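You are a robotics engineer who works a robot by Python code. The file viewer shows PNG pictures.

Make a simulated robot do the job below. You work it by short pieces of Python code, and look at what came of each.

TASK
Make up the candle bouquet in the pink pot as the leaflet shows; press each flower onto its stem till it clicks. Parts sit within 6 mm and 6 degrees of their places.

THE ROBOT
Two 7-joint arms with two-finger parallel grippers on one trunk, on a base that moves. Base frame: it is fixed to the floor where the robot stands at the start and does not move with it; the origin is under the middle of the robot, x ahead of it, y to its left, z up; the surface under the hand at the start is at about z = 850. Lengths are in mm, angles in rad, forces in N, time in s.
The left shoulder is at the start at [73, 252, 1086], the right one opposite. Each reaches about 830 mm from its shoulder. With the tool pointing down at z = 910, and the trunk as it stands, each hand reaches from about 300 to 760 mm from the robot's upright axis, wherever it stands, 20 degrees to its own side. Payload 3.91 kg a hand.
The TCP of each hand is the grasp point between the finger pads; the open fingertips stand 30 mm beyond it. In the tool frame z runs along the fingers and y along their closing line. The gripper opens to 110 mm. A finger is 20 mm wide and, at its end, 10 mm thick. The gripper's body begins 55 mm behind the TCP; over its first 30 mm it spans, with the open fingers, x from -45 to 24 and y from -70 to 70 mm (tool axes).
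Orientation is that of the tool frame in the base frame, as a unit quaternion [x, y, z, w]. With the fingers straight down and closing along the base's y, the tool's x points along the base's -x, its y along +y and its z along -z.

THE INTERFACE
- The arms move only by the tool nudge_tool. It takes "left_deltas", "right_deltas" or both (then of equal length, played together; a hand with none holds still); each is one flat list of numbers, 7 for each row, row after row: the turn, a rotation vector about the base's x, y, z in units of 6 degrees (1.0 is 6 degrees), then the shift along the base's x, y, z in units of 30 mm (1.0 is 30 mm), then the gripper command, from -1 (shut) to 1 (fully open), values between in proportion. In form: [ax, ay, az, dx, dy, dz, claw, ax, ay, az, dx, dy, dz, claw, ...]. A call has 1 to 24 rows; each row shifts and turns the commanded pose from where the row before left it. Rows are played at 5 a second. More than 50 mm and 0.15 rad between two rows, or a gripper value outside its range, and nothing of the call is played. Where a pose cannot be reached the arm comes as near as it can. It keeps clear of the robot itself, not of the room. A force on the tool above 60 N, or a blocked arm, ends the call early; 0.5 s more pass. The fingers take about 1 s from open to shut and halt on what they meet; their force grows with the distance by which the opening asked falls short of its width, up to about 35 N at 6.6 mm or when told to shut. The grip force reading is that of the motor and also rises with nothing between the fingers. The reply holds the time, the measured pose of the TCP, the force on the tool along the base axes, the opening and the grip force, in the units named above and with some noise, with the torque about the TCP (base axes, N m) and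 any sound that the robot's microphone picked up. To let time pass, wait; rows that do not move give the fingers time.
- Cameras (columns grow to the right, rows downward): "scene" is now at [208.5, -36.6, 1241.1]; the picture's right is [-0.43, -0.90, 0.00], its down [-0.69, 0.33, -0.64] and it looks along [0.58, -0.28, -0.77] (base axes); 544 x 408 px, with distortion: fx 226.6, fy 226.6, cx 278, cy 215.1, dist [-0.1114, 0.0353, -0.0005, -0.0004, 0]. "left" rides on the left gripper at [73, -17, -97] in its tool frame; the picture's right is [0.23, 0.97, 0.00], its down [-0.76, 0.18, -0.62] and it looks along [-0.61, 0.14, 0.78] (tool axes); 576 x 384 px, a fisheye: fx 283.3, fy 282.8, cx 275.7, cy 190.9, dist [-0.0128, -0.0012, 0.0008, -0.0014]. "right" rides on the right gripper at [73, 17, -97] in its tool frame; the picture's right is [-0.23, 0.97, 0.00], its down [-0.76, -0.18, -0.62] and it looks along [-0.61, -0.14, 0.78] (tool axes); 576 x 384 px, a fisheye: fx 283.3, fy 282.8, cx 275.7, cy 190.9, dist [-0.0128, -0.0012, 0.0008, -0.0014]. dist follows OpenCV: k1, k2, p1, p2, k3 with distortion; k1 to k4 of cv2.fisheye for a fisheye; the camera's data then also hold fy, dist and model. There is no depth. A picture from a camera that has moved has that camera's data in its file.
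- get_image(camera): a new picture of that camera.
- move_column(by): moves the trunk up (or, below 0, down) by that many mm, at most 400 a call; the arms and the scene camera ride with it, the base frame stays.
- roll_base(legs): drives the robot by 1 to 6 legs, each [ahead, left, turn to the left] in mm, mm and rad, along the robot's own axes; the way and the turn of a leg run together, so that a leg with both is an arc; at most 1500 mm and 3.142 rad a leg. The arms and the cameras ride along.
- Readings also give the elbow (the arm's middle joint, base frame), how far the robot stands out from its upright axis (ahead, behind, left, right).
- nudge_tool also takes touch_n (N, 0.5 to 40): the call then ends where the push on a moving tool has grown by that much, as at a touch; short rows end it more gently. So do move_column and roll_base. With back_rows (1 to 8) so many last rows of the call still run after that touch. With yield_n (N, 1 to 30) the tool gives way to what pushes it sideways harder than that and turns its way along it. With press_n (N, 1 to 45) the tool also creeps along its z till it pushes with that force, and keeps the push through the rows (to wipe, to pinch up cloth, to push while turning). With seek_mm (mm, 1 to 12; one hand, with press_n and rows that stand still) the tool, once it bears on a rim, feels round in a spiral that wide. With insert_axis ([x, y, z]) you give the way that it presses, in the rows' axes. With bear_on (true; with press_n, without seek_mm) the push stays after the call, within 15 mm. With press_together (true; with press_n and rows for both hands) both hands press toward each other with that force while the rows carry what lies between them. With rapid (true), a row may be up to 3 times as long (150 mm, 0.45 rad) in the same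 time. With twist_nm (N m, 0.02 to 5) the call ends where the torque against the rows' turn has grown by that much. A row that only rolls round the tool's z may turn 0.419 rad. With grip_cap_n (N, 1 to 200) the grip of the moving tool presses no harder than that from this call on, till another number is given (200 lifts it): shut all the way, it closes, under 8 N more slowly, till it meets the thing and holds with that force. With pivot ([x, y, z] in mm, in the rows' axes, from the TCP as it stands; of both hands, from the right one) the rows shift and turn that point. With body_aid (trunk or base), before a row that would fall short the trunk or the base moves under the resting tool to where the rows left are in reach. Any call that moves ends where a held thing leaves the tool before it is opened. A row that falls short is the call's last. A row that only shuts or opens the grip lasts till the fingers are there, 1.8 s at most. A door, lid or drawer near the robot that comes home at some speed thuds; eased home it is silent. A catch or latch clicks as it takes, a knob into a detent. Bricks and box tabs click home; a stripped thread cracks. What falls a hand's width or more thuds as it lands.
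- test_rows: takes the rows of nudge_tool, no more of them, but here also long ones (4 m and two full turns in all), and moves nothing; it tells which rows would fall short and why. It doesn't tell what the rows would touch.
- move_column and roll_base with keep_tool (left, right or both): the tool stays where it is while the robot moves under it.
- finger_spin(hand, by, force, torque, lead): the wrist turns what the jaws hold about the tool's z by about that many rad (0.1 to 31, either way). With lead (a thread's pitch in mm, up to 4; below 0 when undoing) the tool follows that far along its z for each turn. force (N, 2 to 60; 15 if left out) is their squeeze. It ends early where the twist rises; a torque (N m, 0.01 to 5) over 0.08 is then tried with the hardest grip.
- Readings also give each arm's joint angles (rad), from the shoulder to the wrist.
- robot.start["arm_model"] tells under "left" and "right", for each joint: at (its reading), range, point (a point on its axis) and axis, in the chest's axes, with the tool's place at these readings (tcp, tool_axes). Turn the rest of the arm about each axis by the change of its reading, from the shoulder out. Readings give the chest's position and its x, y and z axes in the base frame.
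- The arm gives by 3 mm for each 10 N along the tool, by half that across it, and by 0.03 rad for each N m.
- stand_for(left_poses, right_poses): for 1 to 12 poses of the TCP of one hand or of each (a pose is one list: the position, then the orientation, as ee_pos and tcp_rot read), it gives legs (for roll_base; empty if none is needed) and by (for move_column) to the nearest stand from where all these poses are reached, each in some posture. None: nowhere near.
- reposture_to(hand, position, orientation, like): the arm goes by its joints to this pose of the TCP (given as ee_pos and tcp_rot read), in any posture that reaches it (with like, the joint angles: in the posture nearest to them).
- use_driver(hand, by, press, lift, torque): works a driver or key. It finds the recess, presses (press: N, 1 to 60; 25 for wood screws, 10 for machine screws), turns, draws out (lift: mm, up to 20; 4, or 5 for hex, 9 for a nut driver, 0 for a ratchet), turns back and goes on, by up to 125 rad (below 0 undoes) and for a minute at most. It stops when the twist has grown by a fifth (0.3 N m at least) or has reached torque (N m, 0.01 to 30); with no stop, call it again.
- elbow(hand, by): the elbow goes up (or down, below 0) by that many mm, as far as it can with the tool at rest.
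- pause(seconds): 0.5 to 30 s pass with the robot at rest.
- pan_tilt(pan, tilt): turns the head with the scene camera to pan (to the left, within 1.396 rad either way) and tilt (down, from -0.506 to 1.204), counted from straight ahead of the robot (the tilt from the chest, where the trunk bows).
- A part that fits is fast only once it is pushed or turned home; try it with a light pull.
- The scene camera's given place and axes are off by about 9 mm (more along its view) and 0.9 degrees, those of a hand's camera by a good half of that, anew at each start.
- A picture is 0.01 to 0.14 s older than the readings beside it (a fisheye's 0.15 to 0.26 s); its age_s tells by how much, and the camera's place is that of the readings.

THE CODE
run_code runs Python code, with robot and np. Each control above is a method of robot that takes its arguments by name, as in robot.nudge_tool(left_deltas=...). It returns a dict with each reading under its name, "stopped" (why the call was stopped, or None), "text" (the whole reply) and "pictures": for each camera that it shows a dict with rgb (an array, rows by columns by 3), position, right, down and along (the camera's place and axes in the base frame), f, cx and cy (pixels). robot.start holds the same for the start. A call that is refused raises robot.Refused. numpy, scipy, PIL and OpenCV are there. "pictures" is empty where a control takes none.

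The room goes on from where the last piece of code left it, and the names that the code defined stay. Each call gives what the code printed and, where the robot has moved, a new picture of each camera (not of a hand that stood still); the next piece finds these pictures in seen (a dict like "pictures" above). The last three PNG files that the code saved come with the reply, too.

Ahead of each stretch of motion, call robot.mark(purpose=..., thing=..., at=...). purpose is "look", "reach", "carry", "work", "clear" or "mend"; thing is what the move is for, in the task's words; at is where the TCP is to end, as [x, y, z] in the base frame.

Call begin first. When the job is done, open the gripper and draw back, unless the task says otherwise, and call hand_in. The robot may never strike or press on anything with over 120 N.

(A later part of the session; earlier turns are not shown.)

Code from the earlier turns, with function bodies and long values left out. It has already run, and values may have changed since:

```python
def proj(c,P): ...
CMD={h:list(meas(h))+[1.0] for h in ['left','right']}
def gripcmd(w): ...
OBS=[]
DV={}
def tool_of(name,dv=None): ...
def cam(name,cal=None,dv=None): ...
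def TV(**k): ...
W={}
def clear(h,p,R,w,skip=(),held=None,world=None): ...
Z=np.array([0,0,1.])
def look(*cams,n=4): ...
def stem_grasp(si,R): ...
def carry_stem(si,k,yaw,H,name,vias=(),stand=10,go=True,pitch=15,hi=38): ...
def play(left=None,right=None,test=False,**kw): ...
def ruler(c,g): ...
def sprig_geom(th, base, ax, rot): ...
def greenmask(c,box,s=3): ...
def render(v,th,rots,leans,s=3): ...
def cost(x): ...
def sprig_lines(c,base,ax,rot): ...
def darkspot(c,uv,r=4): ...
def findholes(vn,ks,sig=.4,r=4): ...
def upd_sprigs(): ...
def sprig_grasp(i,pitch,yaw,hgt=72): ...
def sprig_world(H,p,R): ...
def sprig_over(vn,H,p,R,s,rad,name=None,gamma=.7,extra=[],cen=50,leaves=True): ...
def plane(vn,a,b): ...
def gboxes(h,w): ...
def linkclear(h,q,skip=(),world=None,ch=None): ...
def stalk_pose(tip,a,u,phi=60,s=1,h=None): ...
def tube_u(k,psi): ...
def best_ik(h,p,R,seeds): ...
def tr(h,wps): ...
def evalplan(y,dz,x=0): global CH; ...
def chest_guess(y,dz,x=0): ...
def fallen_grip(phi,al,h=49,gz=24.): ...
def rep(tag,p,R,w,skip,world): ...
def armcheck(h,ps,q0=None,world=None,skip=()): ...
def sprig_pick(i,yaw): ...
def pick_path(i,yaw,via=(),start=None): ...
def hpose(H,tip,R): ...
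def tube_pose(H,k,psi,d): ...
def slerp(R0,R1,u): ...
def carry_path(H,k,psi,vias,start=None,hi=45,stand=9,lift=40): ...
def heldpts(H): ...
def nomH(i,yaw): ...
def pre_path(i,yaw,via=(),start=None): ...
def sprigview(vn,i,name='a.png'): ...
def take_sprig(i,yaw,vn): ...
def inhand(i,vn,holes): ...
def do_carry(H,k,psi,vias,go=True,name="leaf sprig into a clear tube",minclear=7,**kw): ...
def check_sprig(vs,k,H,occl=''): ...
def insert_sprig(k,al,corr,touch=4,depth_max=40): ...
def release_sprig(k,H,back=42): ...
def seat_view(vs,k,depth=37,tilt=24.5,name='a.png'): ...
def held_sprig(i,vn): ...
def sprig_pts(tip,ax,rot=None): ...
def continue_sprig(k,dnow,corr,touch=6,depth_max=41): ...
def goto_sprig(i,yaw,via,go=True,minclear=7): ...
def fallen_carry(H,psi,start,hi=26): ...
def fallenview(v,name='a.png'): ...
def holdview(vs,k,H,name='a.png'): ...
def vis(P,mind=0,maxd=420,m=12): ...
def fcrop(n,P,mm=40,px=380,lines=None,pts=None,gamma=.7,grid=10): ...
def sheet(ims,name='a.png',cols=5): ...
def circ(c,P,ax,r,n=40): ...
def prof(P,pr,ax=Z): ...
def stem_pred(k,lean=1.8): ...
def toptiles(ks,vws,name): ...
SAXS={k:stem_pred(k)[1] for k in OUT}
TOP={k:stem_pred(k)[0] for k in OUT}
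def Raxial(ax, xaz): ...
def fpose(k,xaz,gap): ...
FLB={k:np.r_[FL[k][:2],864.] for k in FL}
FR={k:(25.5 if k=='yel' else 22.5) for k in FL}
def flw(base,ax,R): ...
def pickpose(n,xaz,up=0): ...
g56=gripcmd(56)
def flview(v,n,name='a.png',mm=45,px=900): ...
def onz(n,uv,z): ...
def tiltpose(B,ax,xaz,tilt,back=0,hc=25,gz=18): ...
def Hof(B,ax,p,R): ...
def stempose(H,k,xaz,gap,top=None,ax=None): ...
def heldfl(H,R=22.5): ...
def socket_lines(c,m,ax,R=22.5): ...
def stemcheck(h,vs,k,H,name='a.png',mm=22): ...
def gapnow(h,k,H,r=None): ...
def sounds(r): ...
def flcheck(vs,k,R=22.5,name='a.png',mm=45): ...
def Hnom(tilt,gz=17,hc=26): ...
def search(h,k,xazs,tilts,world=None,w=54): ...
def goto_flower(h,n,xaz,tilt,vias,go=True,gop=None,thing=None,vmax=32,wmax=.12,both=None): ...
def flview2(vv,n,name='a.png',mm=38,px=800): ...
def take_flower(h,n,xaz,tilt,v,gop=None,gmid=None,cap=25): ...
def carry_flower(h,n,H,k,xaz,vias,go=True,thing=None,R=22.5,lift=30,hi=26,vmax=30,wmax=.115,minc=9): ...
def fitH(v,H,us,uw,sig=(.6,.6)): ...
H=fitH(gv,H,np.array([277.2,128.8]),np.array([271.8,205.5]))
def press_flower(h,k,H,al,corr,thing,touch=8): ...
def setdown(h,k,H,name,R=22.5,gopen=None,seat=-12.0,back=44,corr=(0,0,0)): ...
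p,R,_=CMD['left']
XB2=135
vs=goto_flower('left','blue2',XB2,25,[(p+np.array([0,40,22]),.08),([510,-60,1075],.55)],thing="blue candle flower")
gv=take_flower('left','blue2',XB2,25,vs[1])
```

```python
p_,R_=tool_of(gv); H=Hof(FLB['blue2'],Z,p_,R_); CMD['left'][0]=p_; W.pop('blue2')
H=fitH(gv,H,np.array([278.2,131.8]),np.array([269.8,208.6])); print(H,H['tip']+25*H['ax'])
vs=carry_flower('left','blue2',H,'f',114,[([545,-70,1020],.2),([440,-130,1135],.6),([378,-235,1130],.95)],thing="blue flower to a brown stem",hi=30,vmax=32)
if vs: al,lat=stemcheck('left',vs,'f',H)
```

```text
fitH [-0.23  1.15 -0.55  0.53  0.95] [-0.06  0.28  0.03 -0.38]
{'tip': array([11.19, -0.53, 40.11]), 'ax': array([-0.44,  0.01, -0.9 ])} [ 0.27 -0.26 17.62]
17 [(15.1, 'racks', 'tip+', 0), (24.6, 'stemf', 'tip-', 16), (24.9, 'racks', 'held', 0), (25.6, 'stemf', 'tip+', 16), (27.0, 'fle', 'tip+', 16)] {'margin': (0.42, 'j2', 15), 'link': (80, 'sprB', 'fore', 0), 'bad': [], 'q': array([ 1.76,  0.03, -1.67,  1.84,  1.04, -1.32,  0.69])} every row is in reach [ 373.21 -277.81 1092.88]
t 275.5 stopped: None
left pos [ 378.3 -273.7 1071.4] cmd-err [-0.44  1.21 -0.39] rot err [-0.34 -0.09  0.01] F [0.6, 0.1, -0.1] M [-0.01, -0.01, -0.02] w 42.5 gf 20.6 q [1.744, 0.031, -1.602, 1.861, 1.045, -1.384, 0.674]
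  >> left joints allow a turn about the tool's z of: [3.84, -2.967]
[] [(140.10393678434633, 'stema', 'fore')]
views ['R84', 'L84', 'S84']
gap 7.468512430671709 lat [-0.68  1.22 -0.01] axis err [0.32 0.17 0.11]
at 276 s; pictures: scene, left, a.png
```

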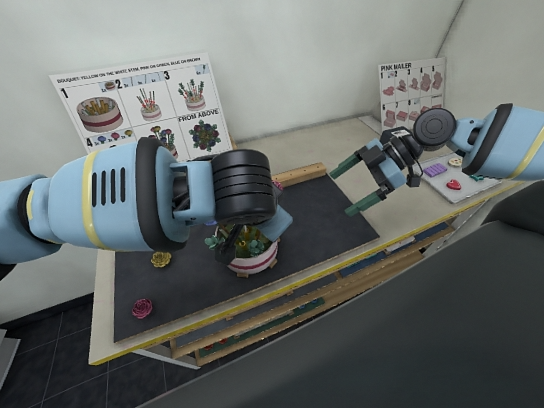

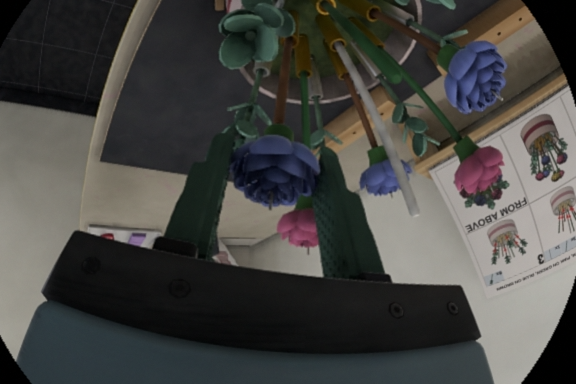

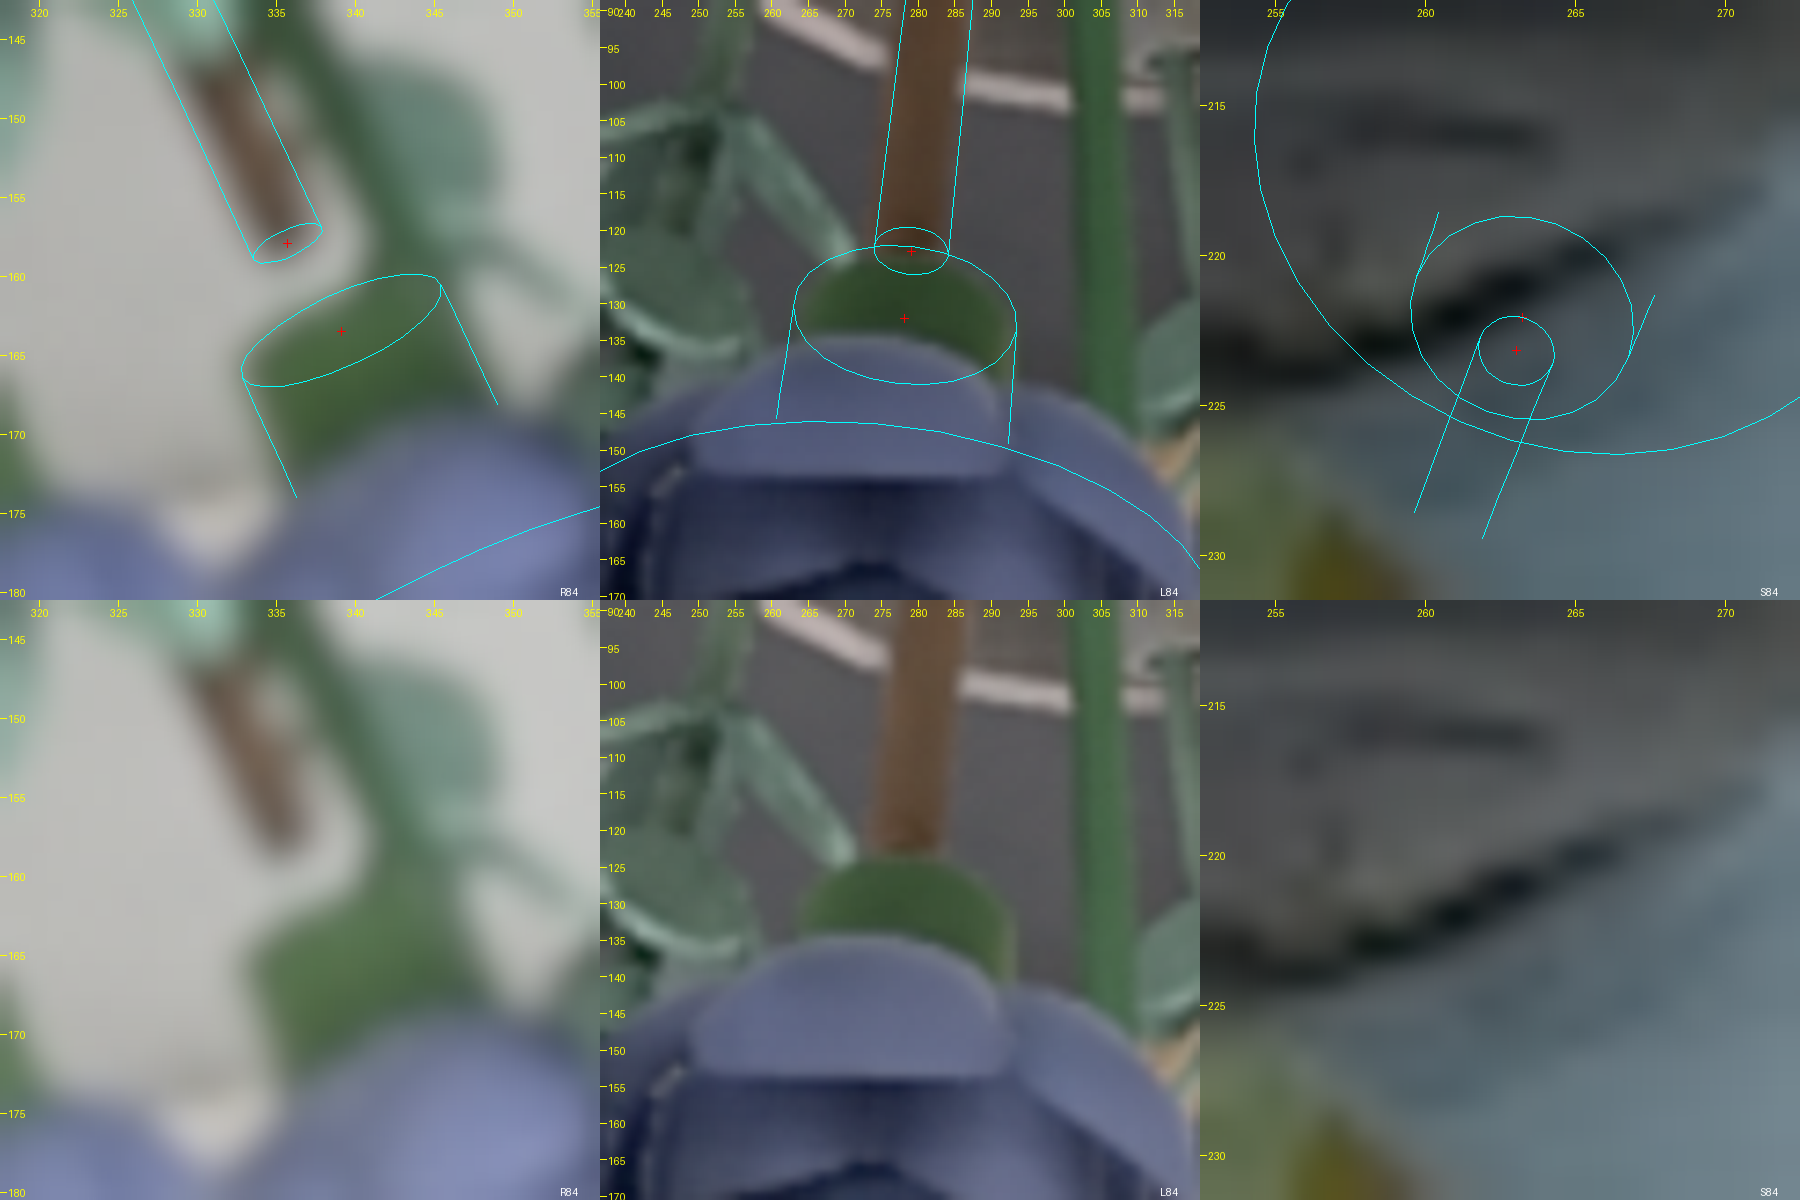

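```python
vs=press_flower('left','f',H,al,-lat*.85,"press the blue flower onto the brown stem till it clicks, then a light pull")
```

```text
t 279.1 stopped: None
left pos [ 378.5 -275.3 1069.8] cmd-err [-3.45 -0.74  8.04] rot err [0.12 0.02 0.16] F [-1.5, -0.7, -0.7] M [-0.03, 0.1, 0.02] w 42.5 gf 21.1 q [1.74, 0.021, -1.595, 1.847, 1.052, -1.396, 0.661]
  >> left joints allow a turn about the tool's z of: [3.84, -2.967]
  >> a touch in row 9; it went on from row 12
  >> heard: snap
  (re-synced left )
(np.float64(6.571971889318272), array([-0.8 , -0.67, -0.3 ])) ['heard: snap']
views ['R85', 'L85', 'S85']
gap 7.2328443022291955 lat [-0.48 -0.57 -0.21] axis err [-0.13 -0.01 -0.04]
at 279 s; pictures: scene, a.png
```

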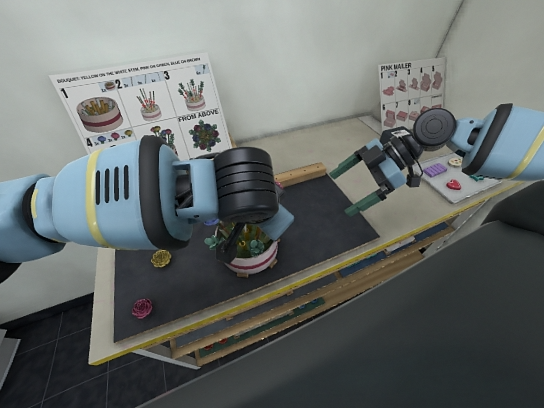

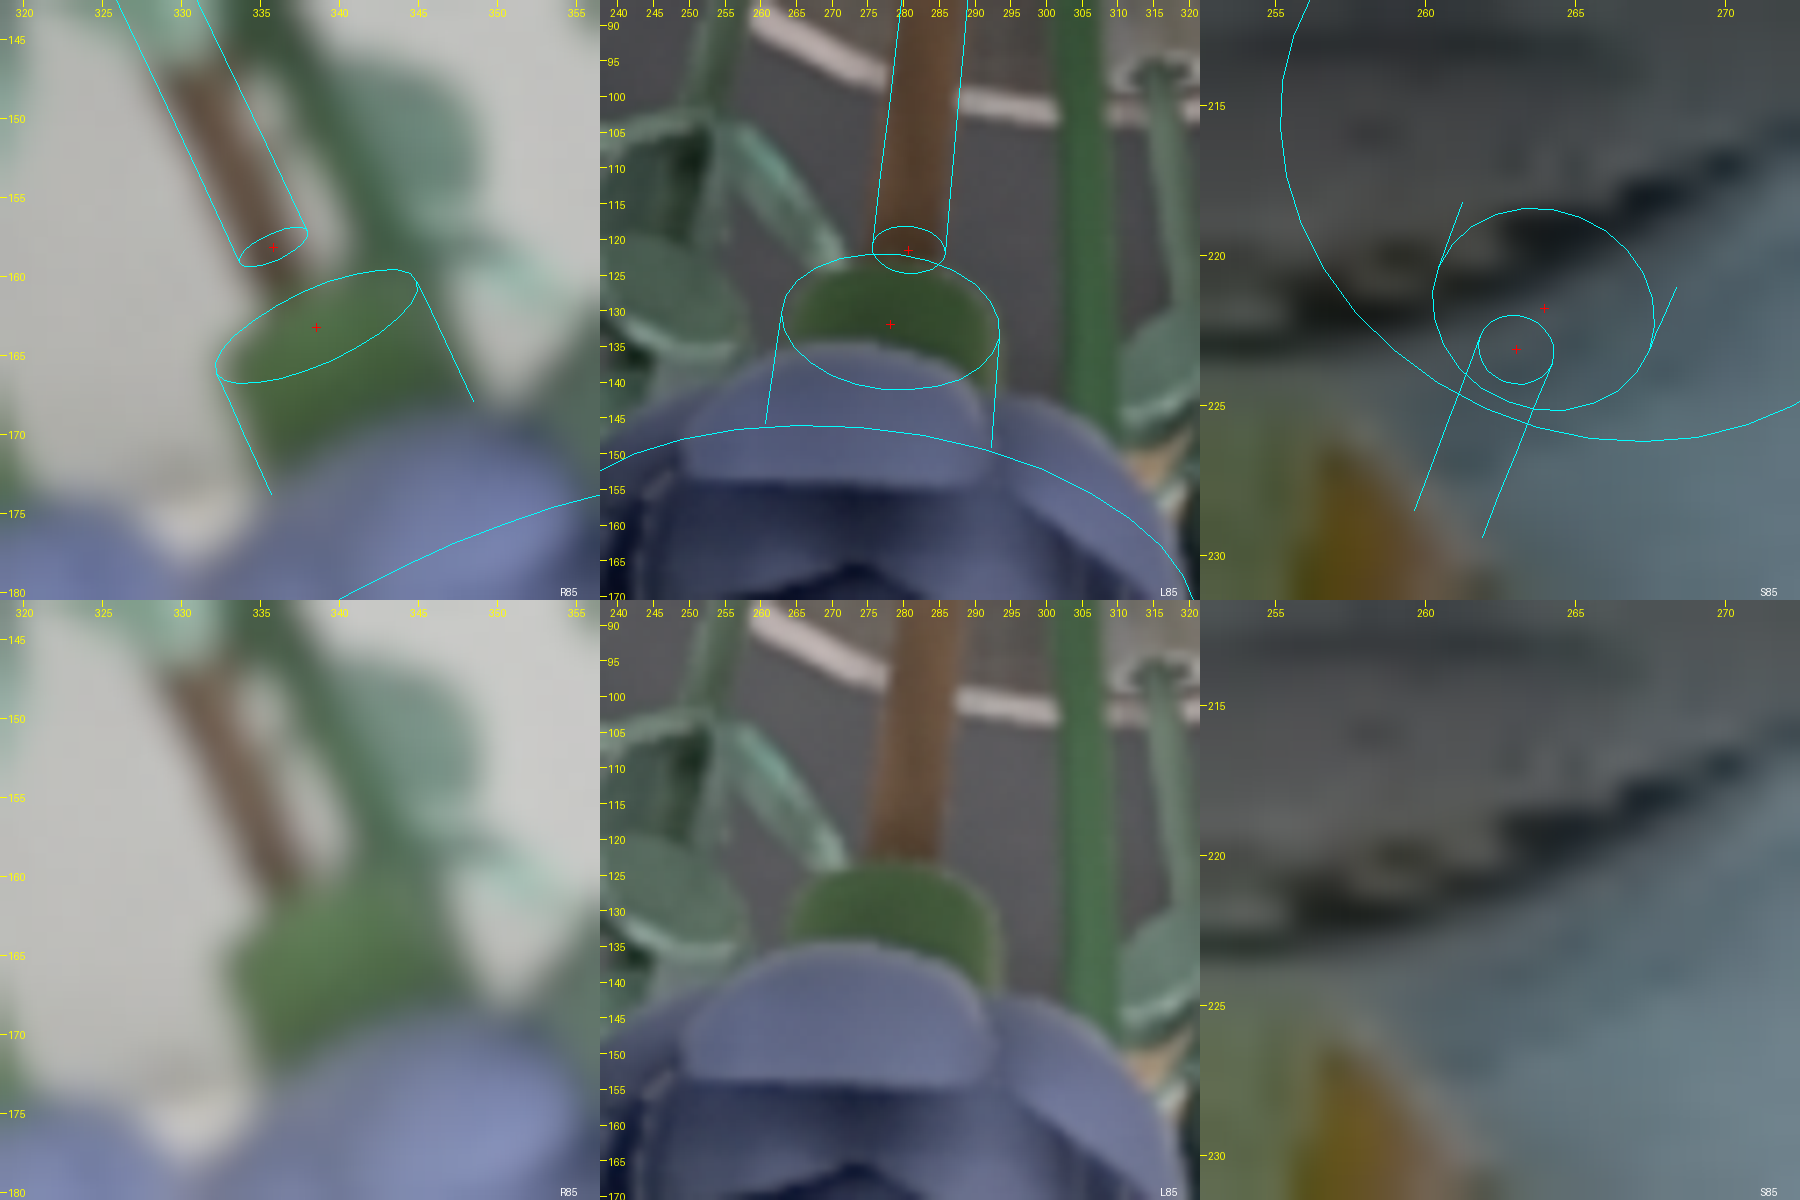

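```python
vs=setdown('left','f',H,"blue flower on its brown stem",seat=-12.0,gopen=gripcmd(54),corr=(-.3,0,0))
if vs: flcheck(vs,'f')
```

```text
t 281.1 stopped: stopped in row 6 (left hand): the force on the tool changed by as much as was asked; the commanded pose now lies on the row's line, as far along as the tool got
left pos [ 382.3 -274.4 1052.8] cmd-err [-1.15 -1.7   2.16] rot err [ 0.   -0.03 -0.02] F [-2.5, -0.1, -0.3] M [-0.01, 0.11, -0.01] w 42.5 gf 20.3 q [1.709, 0.03, -1.621, 1.838, 1.016, -1.372, 0.658]
  >> left joints allow a turn about the tool's z of: [3.84, -2.967]
  >> stopped in row 6 (left hand): the force on the tool changed by as much as was asked; the commanded pose now lies on the row's line, as far along as the tool got
  (re-synced left )
seated at -11.321822423383221 [-1.11 -1.5  -0.5 ] []
t 282.9 stopped: None
left pos [ 365.1 -261.2 1091.2] cmd-err [ 1.03  0.61 -0.19] rot err [ 0.15 -0.01  0.01] F [0.1, 0.3, 0.1] M [-0.01, 0.04, 0.0] w 54.2 gf 0.2 q [1.765, 0.056, -1.552, 1.929, 1.084, -1.449, 0.688]
  >> left joints allow a turn about the tool's z of: [3.84, -2.793]
[]
views ['R86', 'L86', 'S86']
at 283 s; pictures: scene, left, a.png
```

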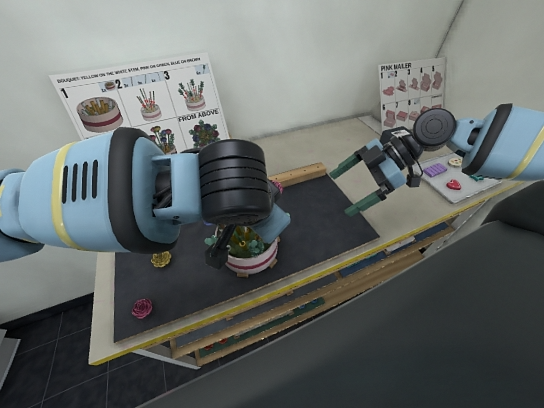

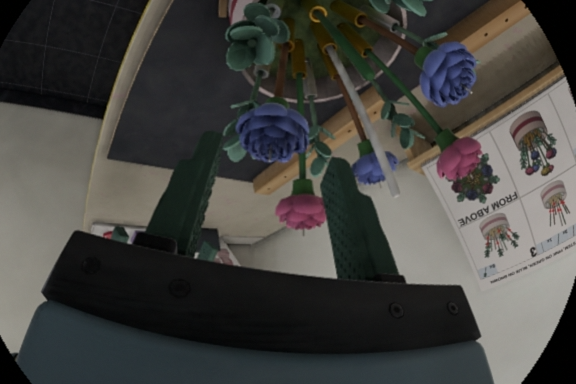

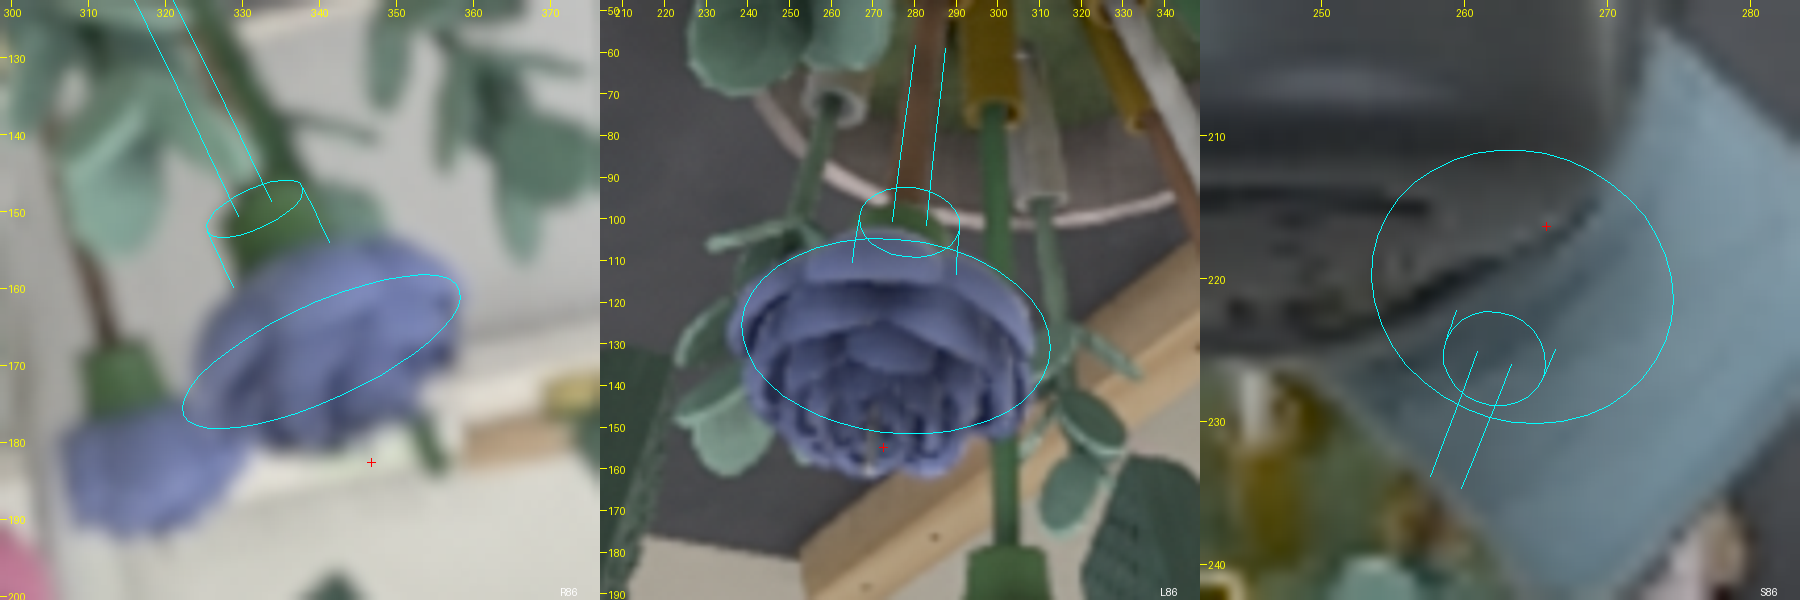

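```python
sheet([fcrop(x,FLB[n]+Z*24,mm=38,px=480,lines=prof(FLB[n],[(0,7.7),(25.5,FR[n])]),pts=[FLB[n]+Z*43.3],grid=5) for n,xs in (('pink1',['L79','L81','R44','S86']),('yel',['L77','L78','L79','R40'])) for x in xs],'a.png',4)
p,R,_=CMD['left']
XP1=85
goto_flower('left','pink1',XP1,28,[(p+np.array([0,25,34]),.05),([372,-130,1125],.35),([385,20,1050],.85)],thing="pink candle flower",go=False)
```

```text
16 [(6.0, 'mat', 'tip+', 16), (6.0, 'mat', 'tip-', 16), (8.7, 'pink1', 'tip+', 16), (8.7, 'pink1', 'tip-', 16), (15.1, 'pink1', 'fin-', 16), (15.4, 'pink1', 'fin+', 16)] {'margin': (0.31, 'j4', 6), 'link': (134, 'pink1', 'fore', 16), 'bad': [], 'q': array([ 1.25,  0.99, -1.48,  1.9 ,  1.57, -1.  , -0.87])} every row is in reach
NOT PLAYED
at 283 s; pictures: scene, a.png
```

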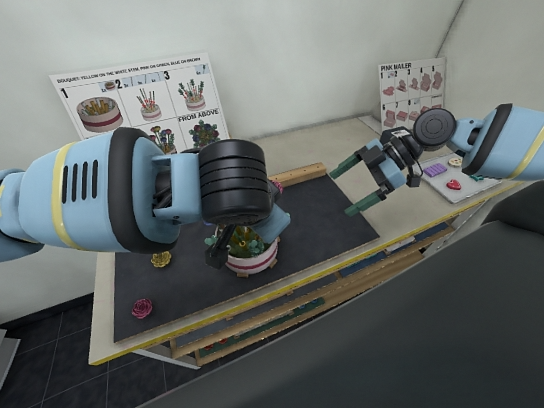

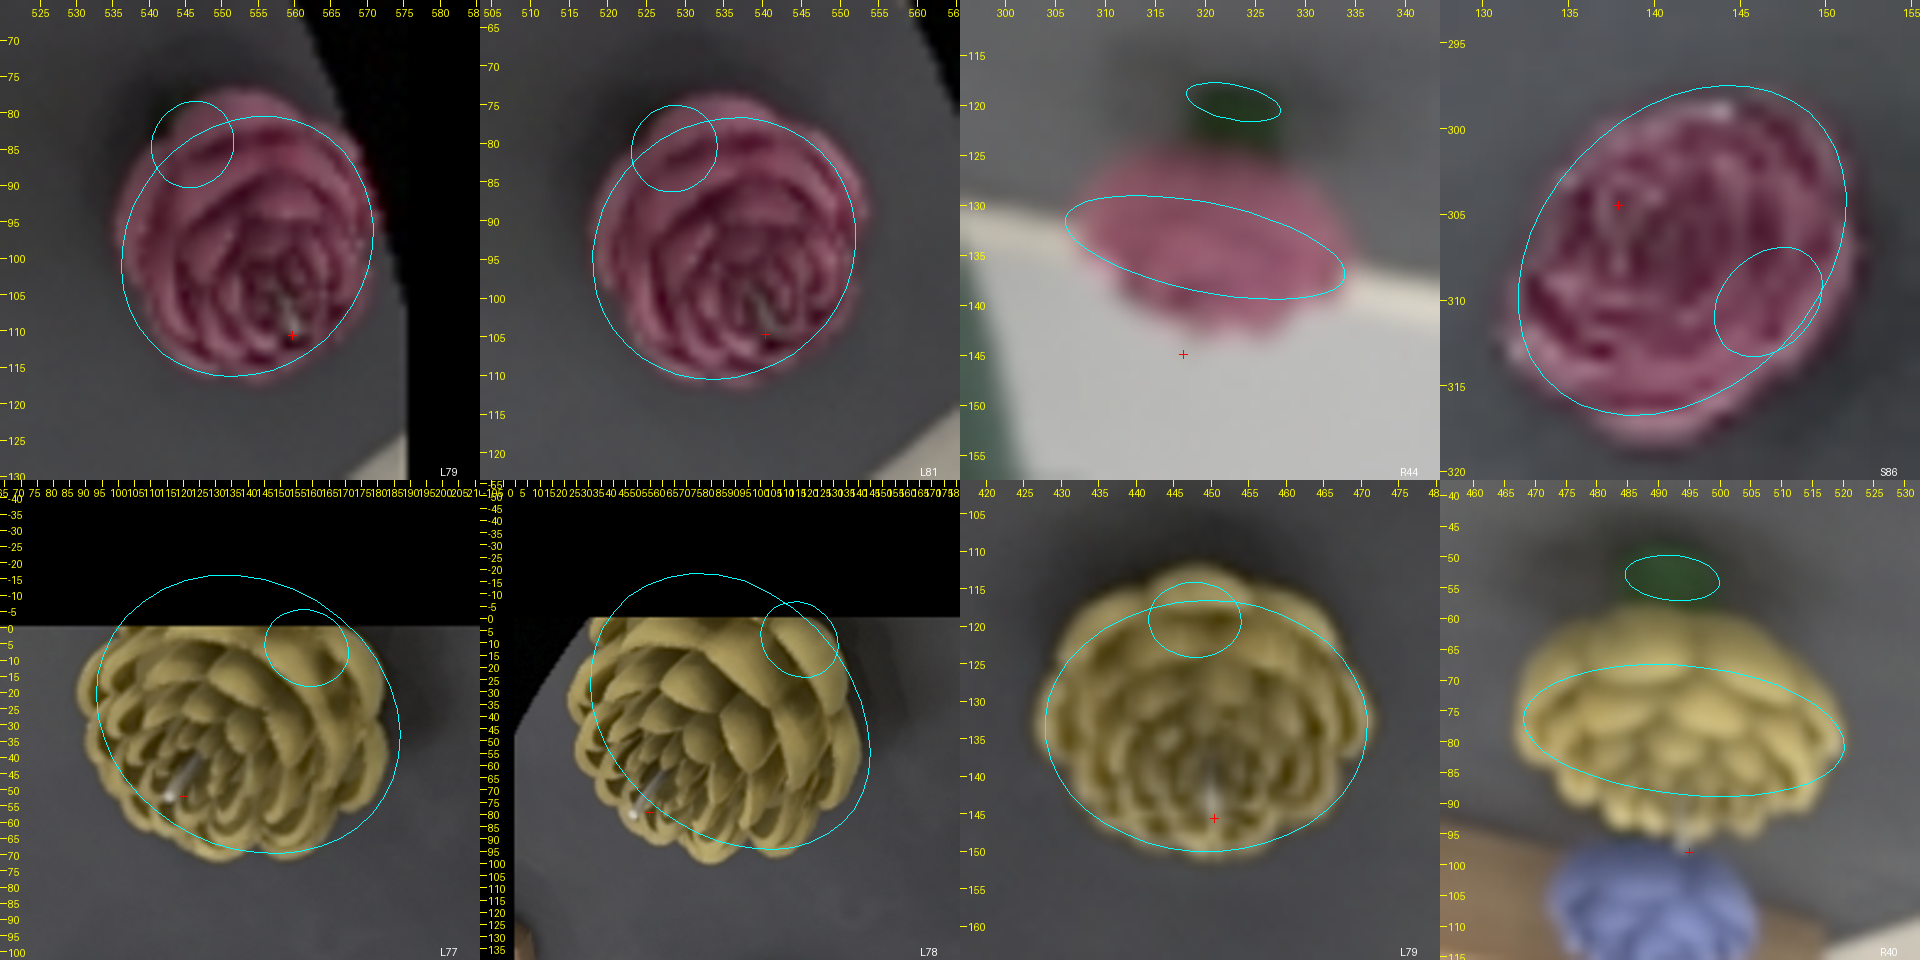

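```python
X,e=TV(L79=(559.3,109.3),L81=(540,103.3),S86=(137.8,304.8),R44=(318.8,144.5)); print(X,e,FLB['pink1']); FLB['pink1'][:2]=X[:2]
X,e=TV(L77=(115.7,52),L78=(48.5,80),L79=(450.2,144.3),R40=(493.7,97)); print(X,e,FLB['yel']); FLB['yel'][:2]=X[:2]
for n in ('pink1','yel'): W[n]=flw(FLB[n],Z,FR[n])
vs=goto_flower('left','pink1',XP1,28,[(p+np.array([0,25,34]),.05),([372,-130,1125],.35),([385,20,1050],.85)],thing="pink candle flower")
```

```text
[387.57  46.22 904.24] [0.43 0.56 0.39 0.46] [388.11  46.11 862.2 ]
[503.87 -17.34 905.71] [0.44 0.98 0.29 0.37] [505.2 -15.4 862.2]
16 [(6.0, 'mat', 'tip+', 16), (6.0, 'mat', 'tip-', 16), (8.7, 'pink1', 'tip+', 16), (8.7, 'pink1', 'tip-', 16), (15.1, 'pink1', 'fin-', 16), (15.4, 'pink1', 'fin+', 16)] {'margin': (0.31, 'j4', 6), 'link': (134, 'pink1', 'fore', 16), 'bad': [], 'q': array([ 1.25,  0.99, -1.49,  1.9 ,  1.57, -1.  , -0.86])} every row is in reach
t 286.8 stopped: None
left pos [389.6  74.1 938.9] cmd-err [-0.38  0.29 -1.39] rot err [-0.09 -0.01 -0.09] F [-0.3, 0.2, 0.4] M [0.01, 0.02, 0.0] w 62.2 gf 0.1 q [1.342, 1.068, -1.496, 1.946, 1.66, -1.04, -0.899]
  >> left joints allow a turn about the tool's z of: [2.094, -3.84]
[] [(175.2269972700371, 'pink1', 'fore')]
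views ['R87', 'L87', 'S87']
L87 {'g3': (-1.7, -0.3), 's2': (-0.5, -2.0), 's3': (-1.2, -1.7), 's4': (-1.9, -3.1), 's5': (-0.2, -0.4)}
[ 1.29 -0.28  1.56  0.04 -0.06  0.05]
at 287 s; pictures: scene, left, a.png
```

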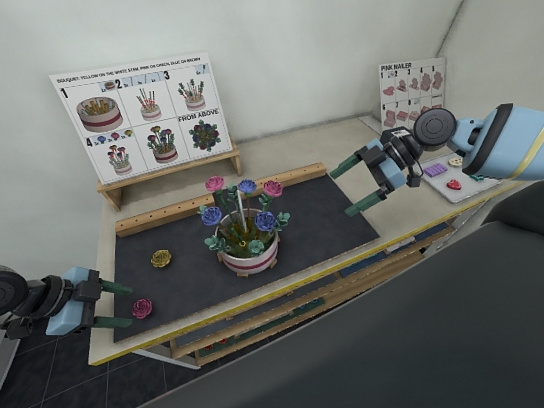

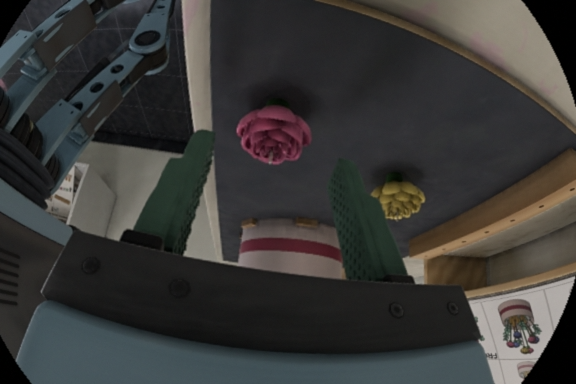

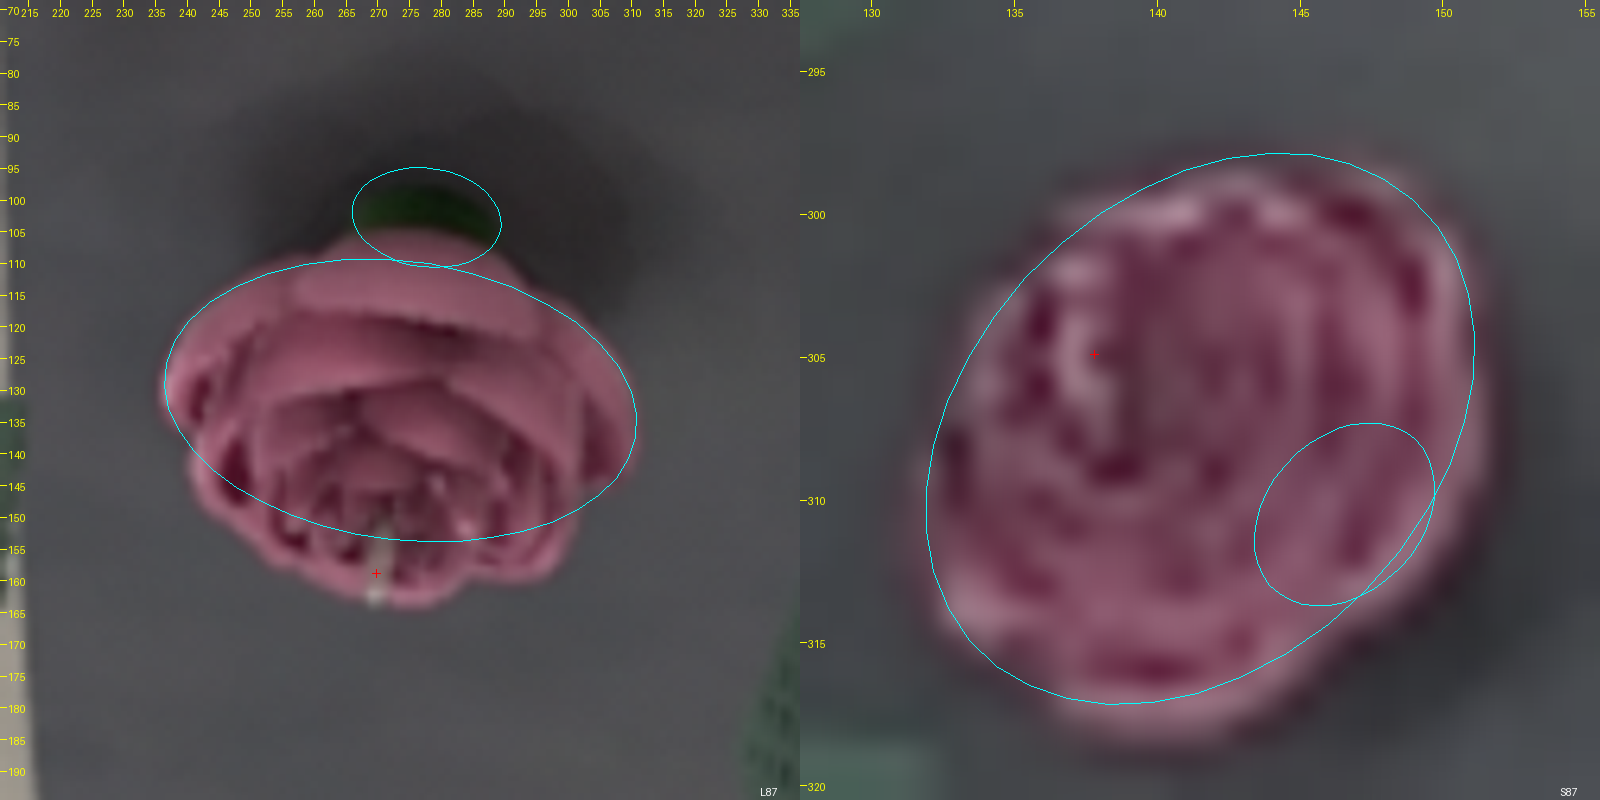

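```python
v=vs[1]; OBS[:]=[o for o in OBS if o[0]!=v]; DV[v]=np.zeros(6)
print(proj(cam(v),np.array([FLB['pink1']+Z*43.3,FLB['pink1'],FLB['yel']+Z*43.3,FLB['yel']])), onz(v,(269.6,162),905.5))
sheet([fcrop(v,FLB[n]+Z*24,mm=38,px=700,lines=prof(FLB[n],[(0,7.7),(25.5,FR[n])]),pts=[FLB[n]+Z*43.3],grid=5) for n in ('pink1','yel')],'a.png',2)
```

```text
[[271.84 161.79]
 [279.51 105.26]
 [398.25 221.34]
 [395.13 176.7 ]] [386.35  45.59 905.5 ]
at 287 s; pictures: a.png
```

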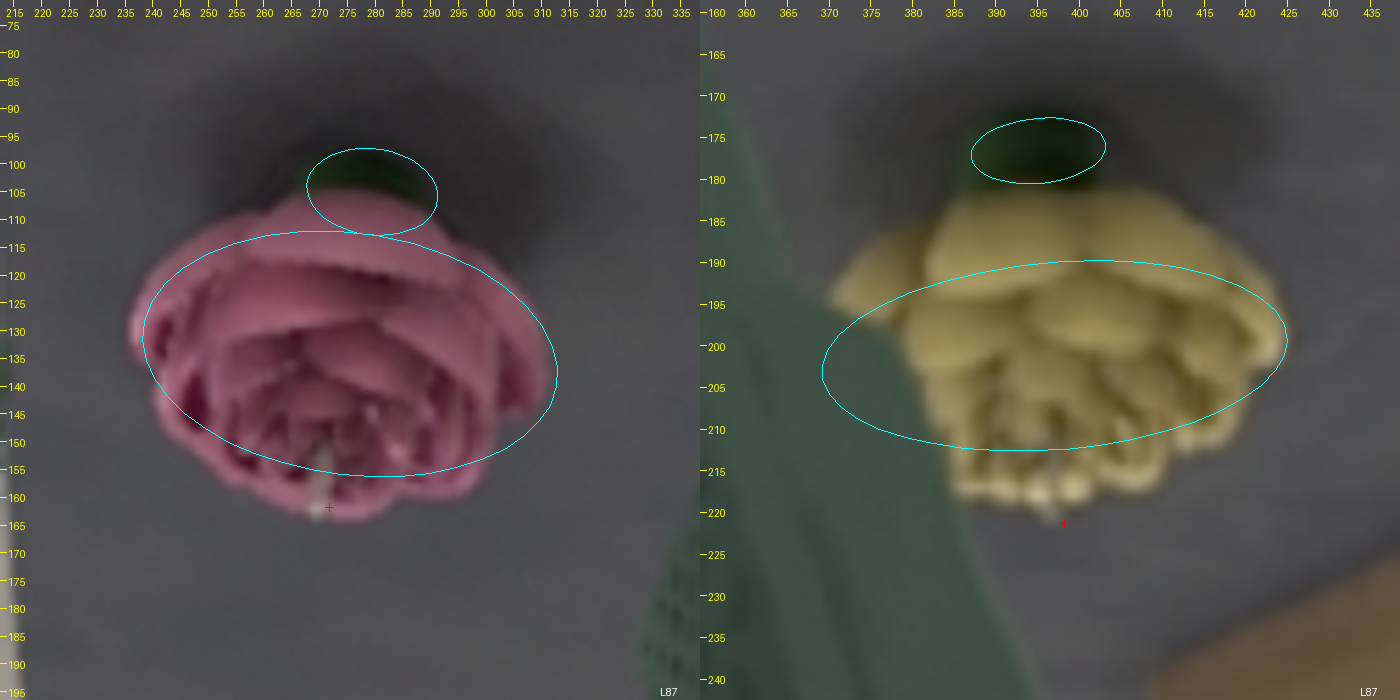

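```python
FLB['pink1'][:2]=[386.6,45.8]
gv=take_flower('left','pink1',XP1,28,v)
OBS[:]=[o for o in OBS if o[0]!=gv]; DV[gv]=np.zeros(6); flview2([gv],'pink1',px=900,mm=32)
print(proj(cam(gv),np.array([FLB['pink1'],FLB['pink1']+Z*43.3])))
```

```text
actual-cmd [-0.77  0.83 -1.27]
t 289.2 stopped: None
left pos [388.9  54.  904.8] cmd-err [1.6  0.25 1.59] rot err [-0.01  0.02 -0.27] F [0.2, -0.2, -0.9] M [-0.01, 0.0, -0.01] w 42.3 gf 21.0 q [1.285, 0.997, -1.52, 1.904, 1.587, -0.983, -0.869]
  >> left joints allow a turn about the tool's z of: [2.094, -3.84]
[]
views ['R88', 'L88', 'S88']
L88 {'s2': (2.6, 3.0), 's4': (-0.2, 0.6)}
[-0.06 -0.18 -1.17 -0.02  0.05  0.  ]
[[277.5  128.09]
 [267.54 204.74]]
at 289 s; pictures: scene, left, a.png
```

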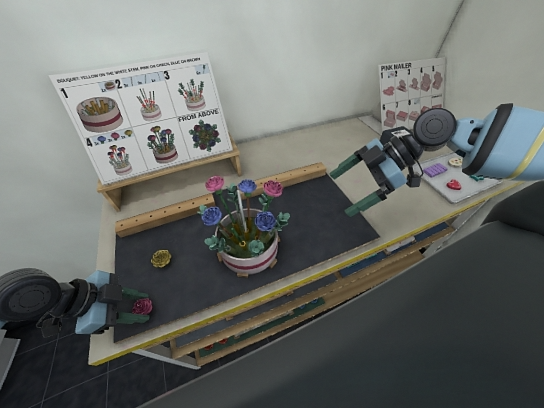

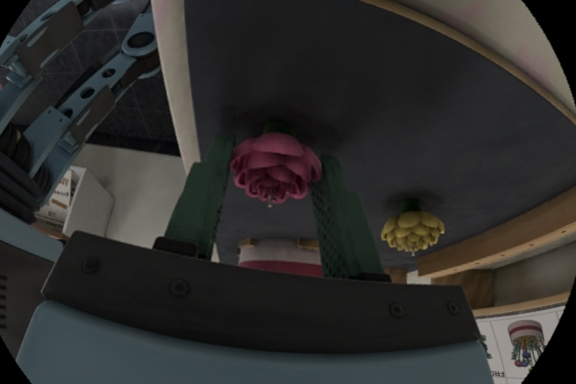

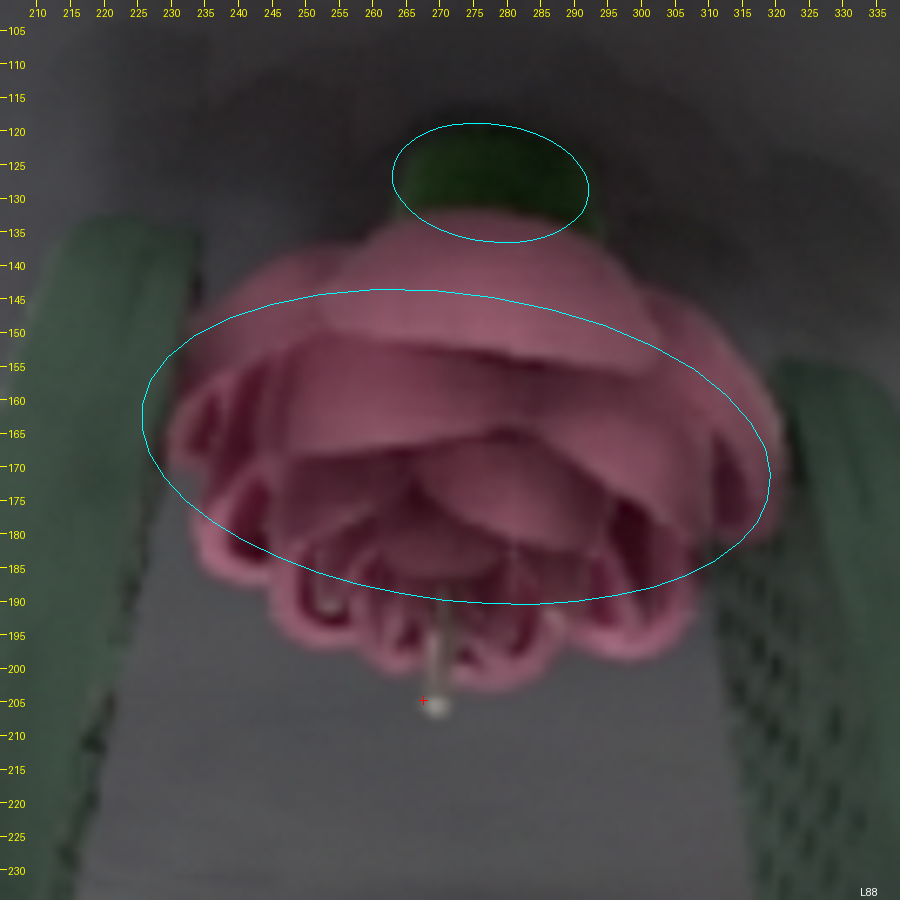

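```python
p_,R_=tool_of(gv); H=Hof(FLB['pink1'],Z,p_,R_); CMD['left'][0]=p_; W.pop('pink1')
H=fitH(gv,H,np.array([278.8,128.4]),np.array([269.3,205.3])); print(H,H['tip']+25*H['ax'])
vs=carry_flower('left','pink1',H,'a',72,[([385,0,1030],.3),([378,-125,1130],.8)],thing="pink flower to a green stem",hi=26,vmax=30)
if vs: al,lat=stemcheck('left',vs,'a',H)
```

```text
fitH [-0.03  0.77 -0.08  0.21  0.13] [-0.01  0.04 -0.01 -0.06]
{'tip': array([12.67, -0.54, 41.44]), 'ax': array([-0.47,  0.  , -0.88])} [ 0.86 -0.41 19.4 ]
14 [(25.8, 'stema', 'tip-', 13), (26.6, 'stema', 'tip+', 13), (43.0, 'stemo', 'tip+', 13), (45.4, 'flb', 'tip+', 13)] {'margin': (0.4, 'j4', 6), 'link': (158, 'flb', 'fore', 14), 'bad': [], 'q': array([ 1.55,  0.43, -1.39,  1.97,  1.4 , -1.11, -0.44])} every row is in reach [ 375.84 -189.98 1118.63]
t 292.5 stopped: None
left pos [ 380.6 -193.8 1101.1] cmd-err [ 0.44 -1.09 -0.27] rot err [-0.09 -0.01  0.13] F [-0.9, -0.5, -0.8] M [0.0, 0.03, 0.02] w 42.3 gf 20.7 q [1.625, 0.442, -1.408, 1.99, 1.452, -1.093, -0.407]
  >> left joints allow a turn about the tool's z of: [2.618, -3.491]
[] [(176.1148418337273, 'stema', 'fore')]
views ['R89', 'L89', 'S89']
gap 7.681944888583976 lat [ 0.47 -1.42  0.34] axis err [0.04 0.03 0.01]
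at 293 s; pictures: scene, left, a.png
```

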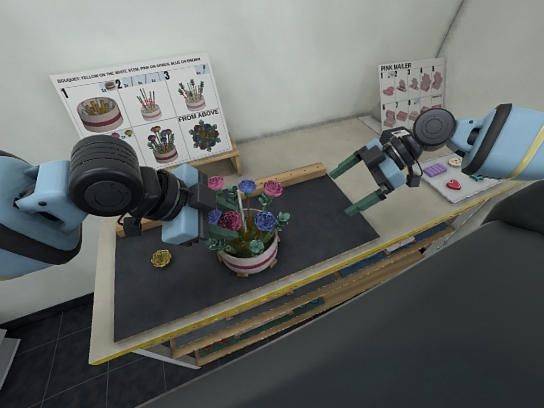

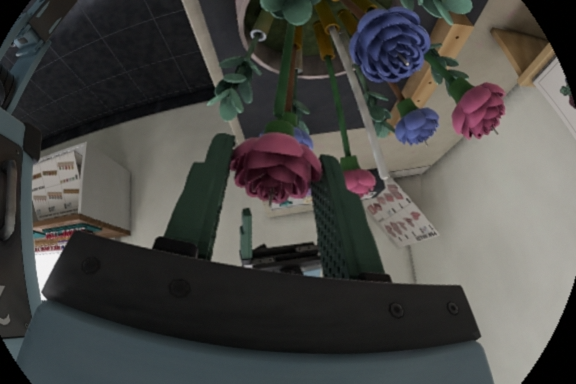

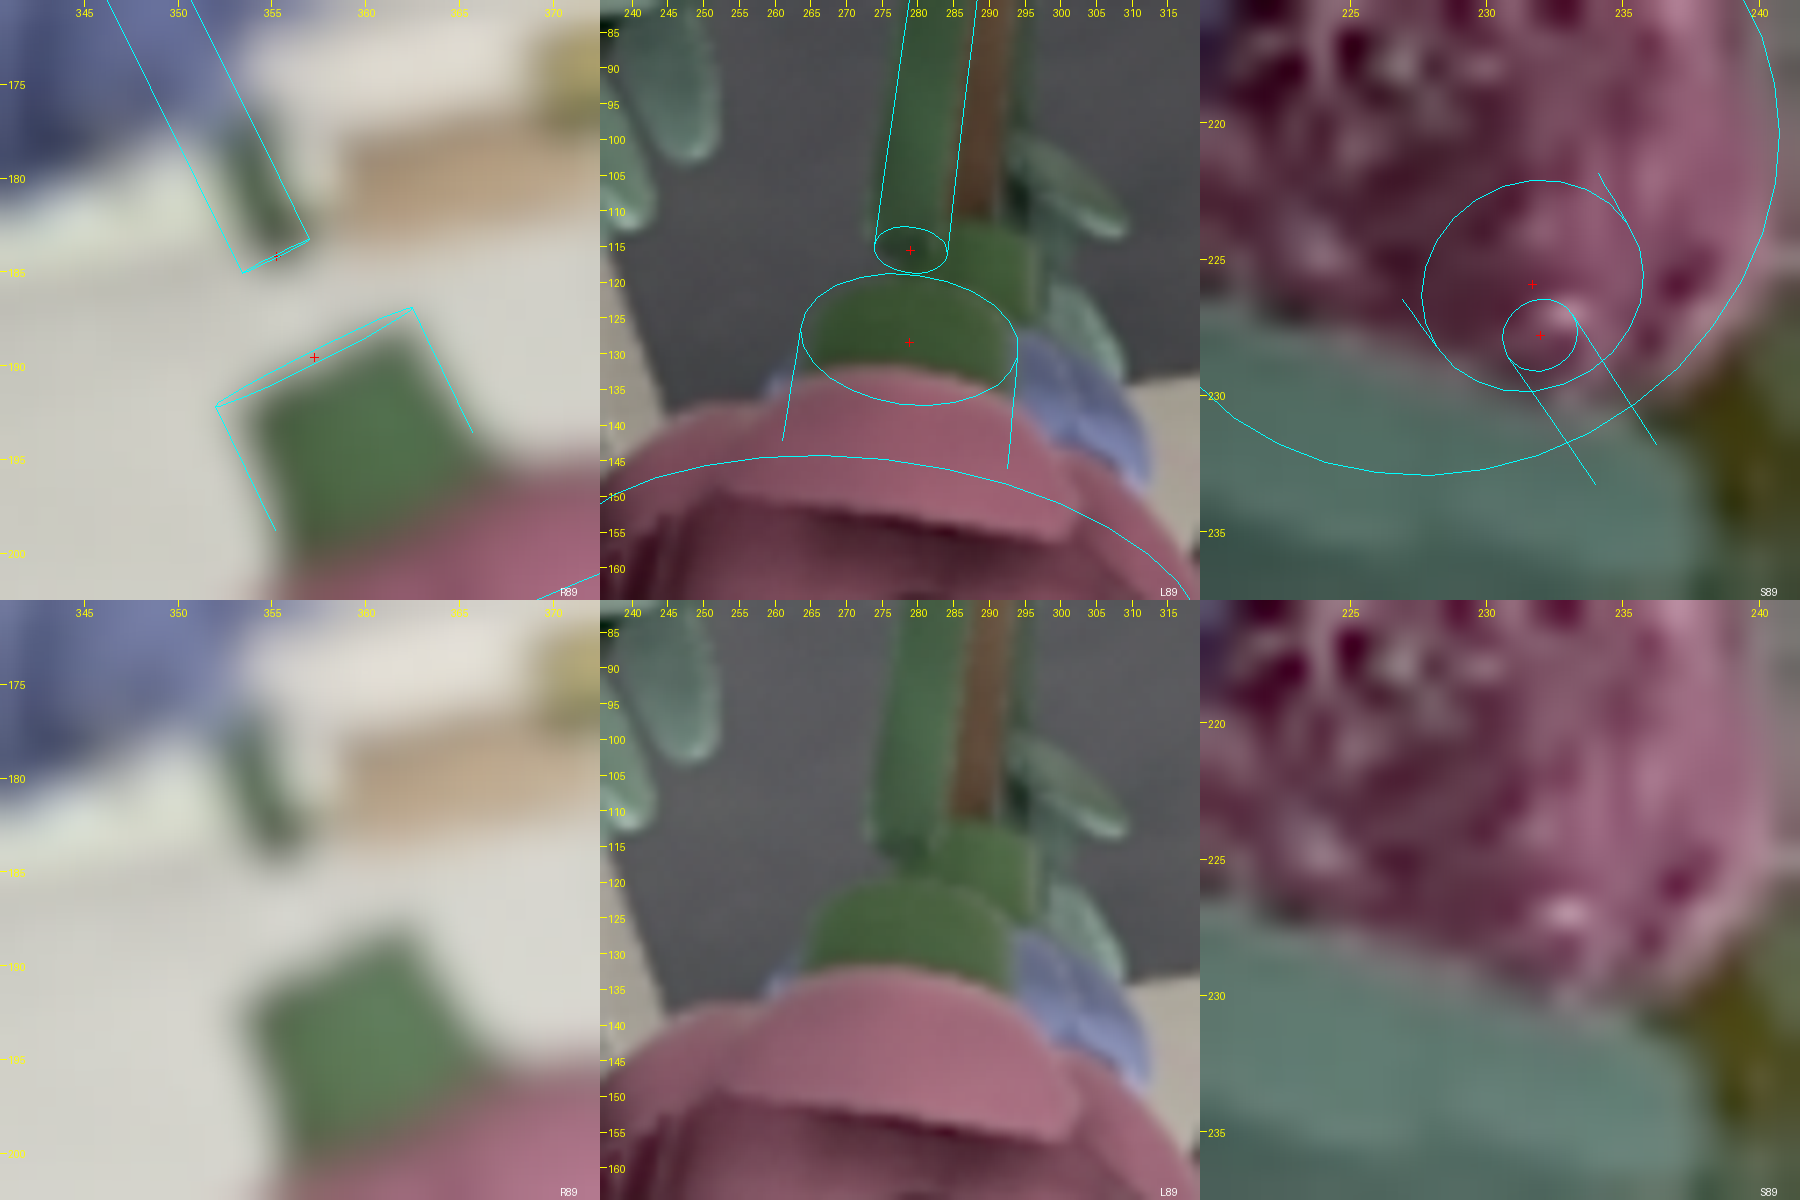

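```python
vs=press_flower('left','a',H,al,-lat*.85,"press the pink flower onto the green stem till it clicks, then a light pull")
```

```text
t 296.2 stopped: None
left pos [ 380.9 -190.9 1099.4] cmd-err [-1.43  2.22  8.56] rot err [-0.09 -0.01  0.13] F [-0.1, -0.2, -0.7] M [-0.01, -0.02, -0.01] w 42.3 gf 20.3 q [1.632, 0.45, -1.419, 1.995, 1.457, -1.082, -0.408]
  >> left joints allow a turn about the tool's z of: [2.618, -3.491]
  >> a touch in row 10; it went on from row 12
  >> heard: snap
  (re-synced left )
(np.float64(5.989244524833074), array([-0.04,  1.45, -0.24])) ['heard: snap']
views ['R90', 'L90', 'S90']
gap 5.876381056907181 lat [-0.12  1.25 -0.23] axis err [0.05 0.01 0.01]
at 296 s; pictures: scene, a.png
```

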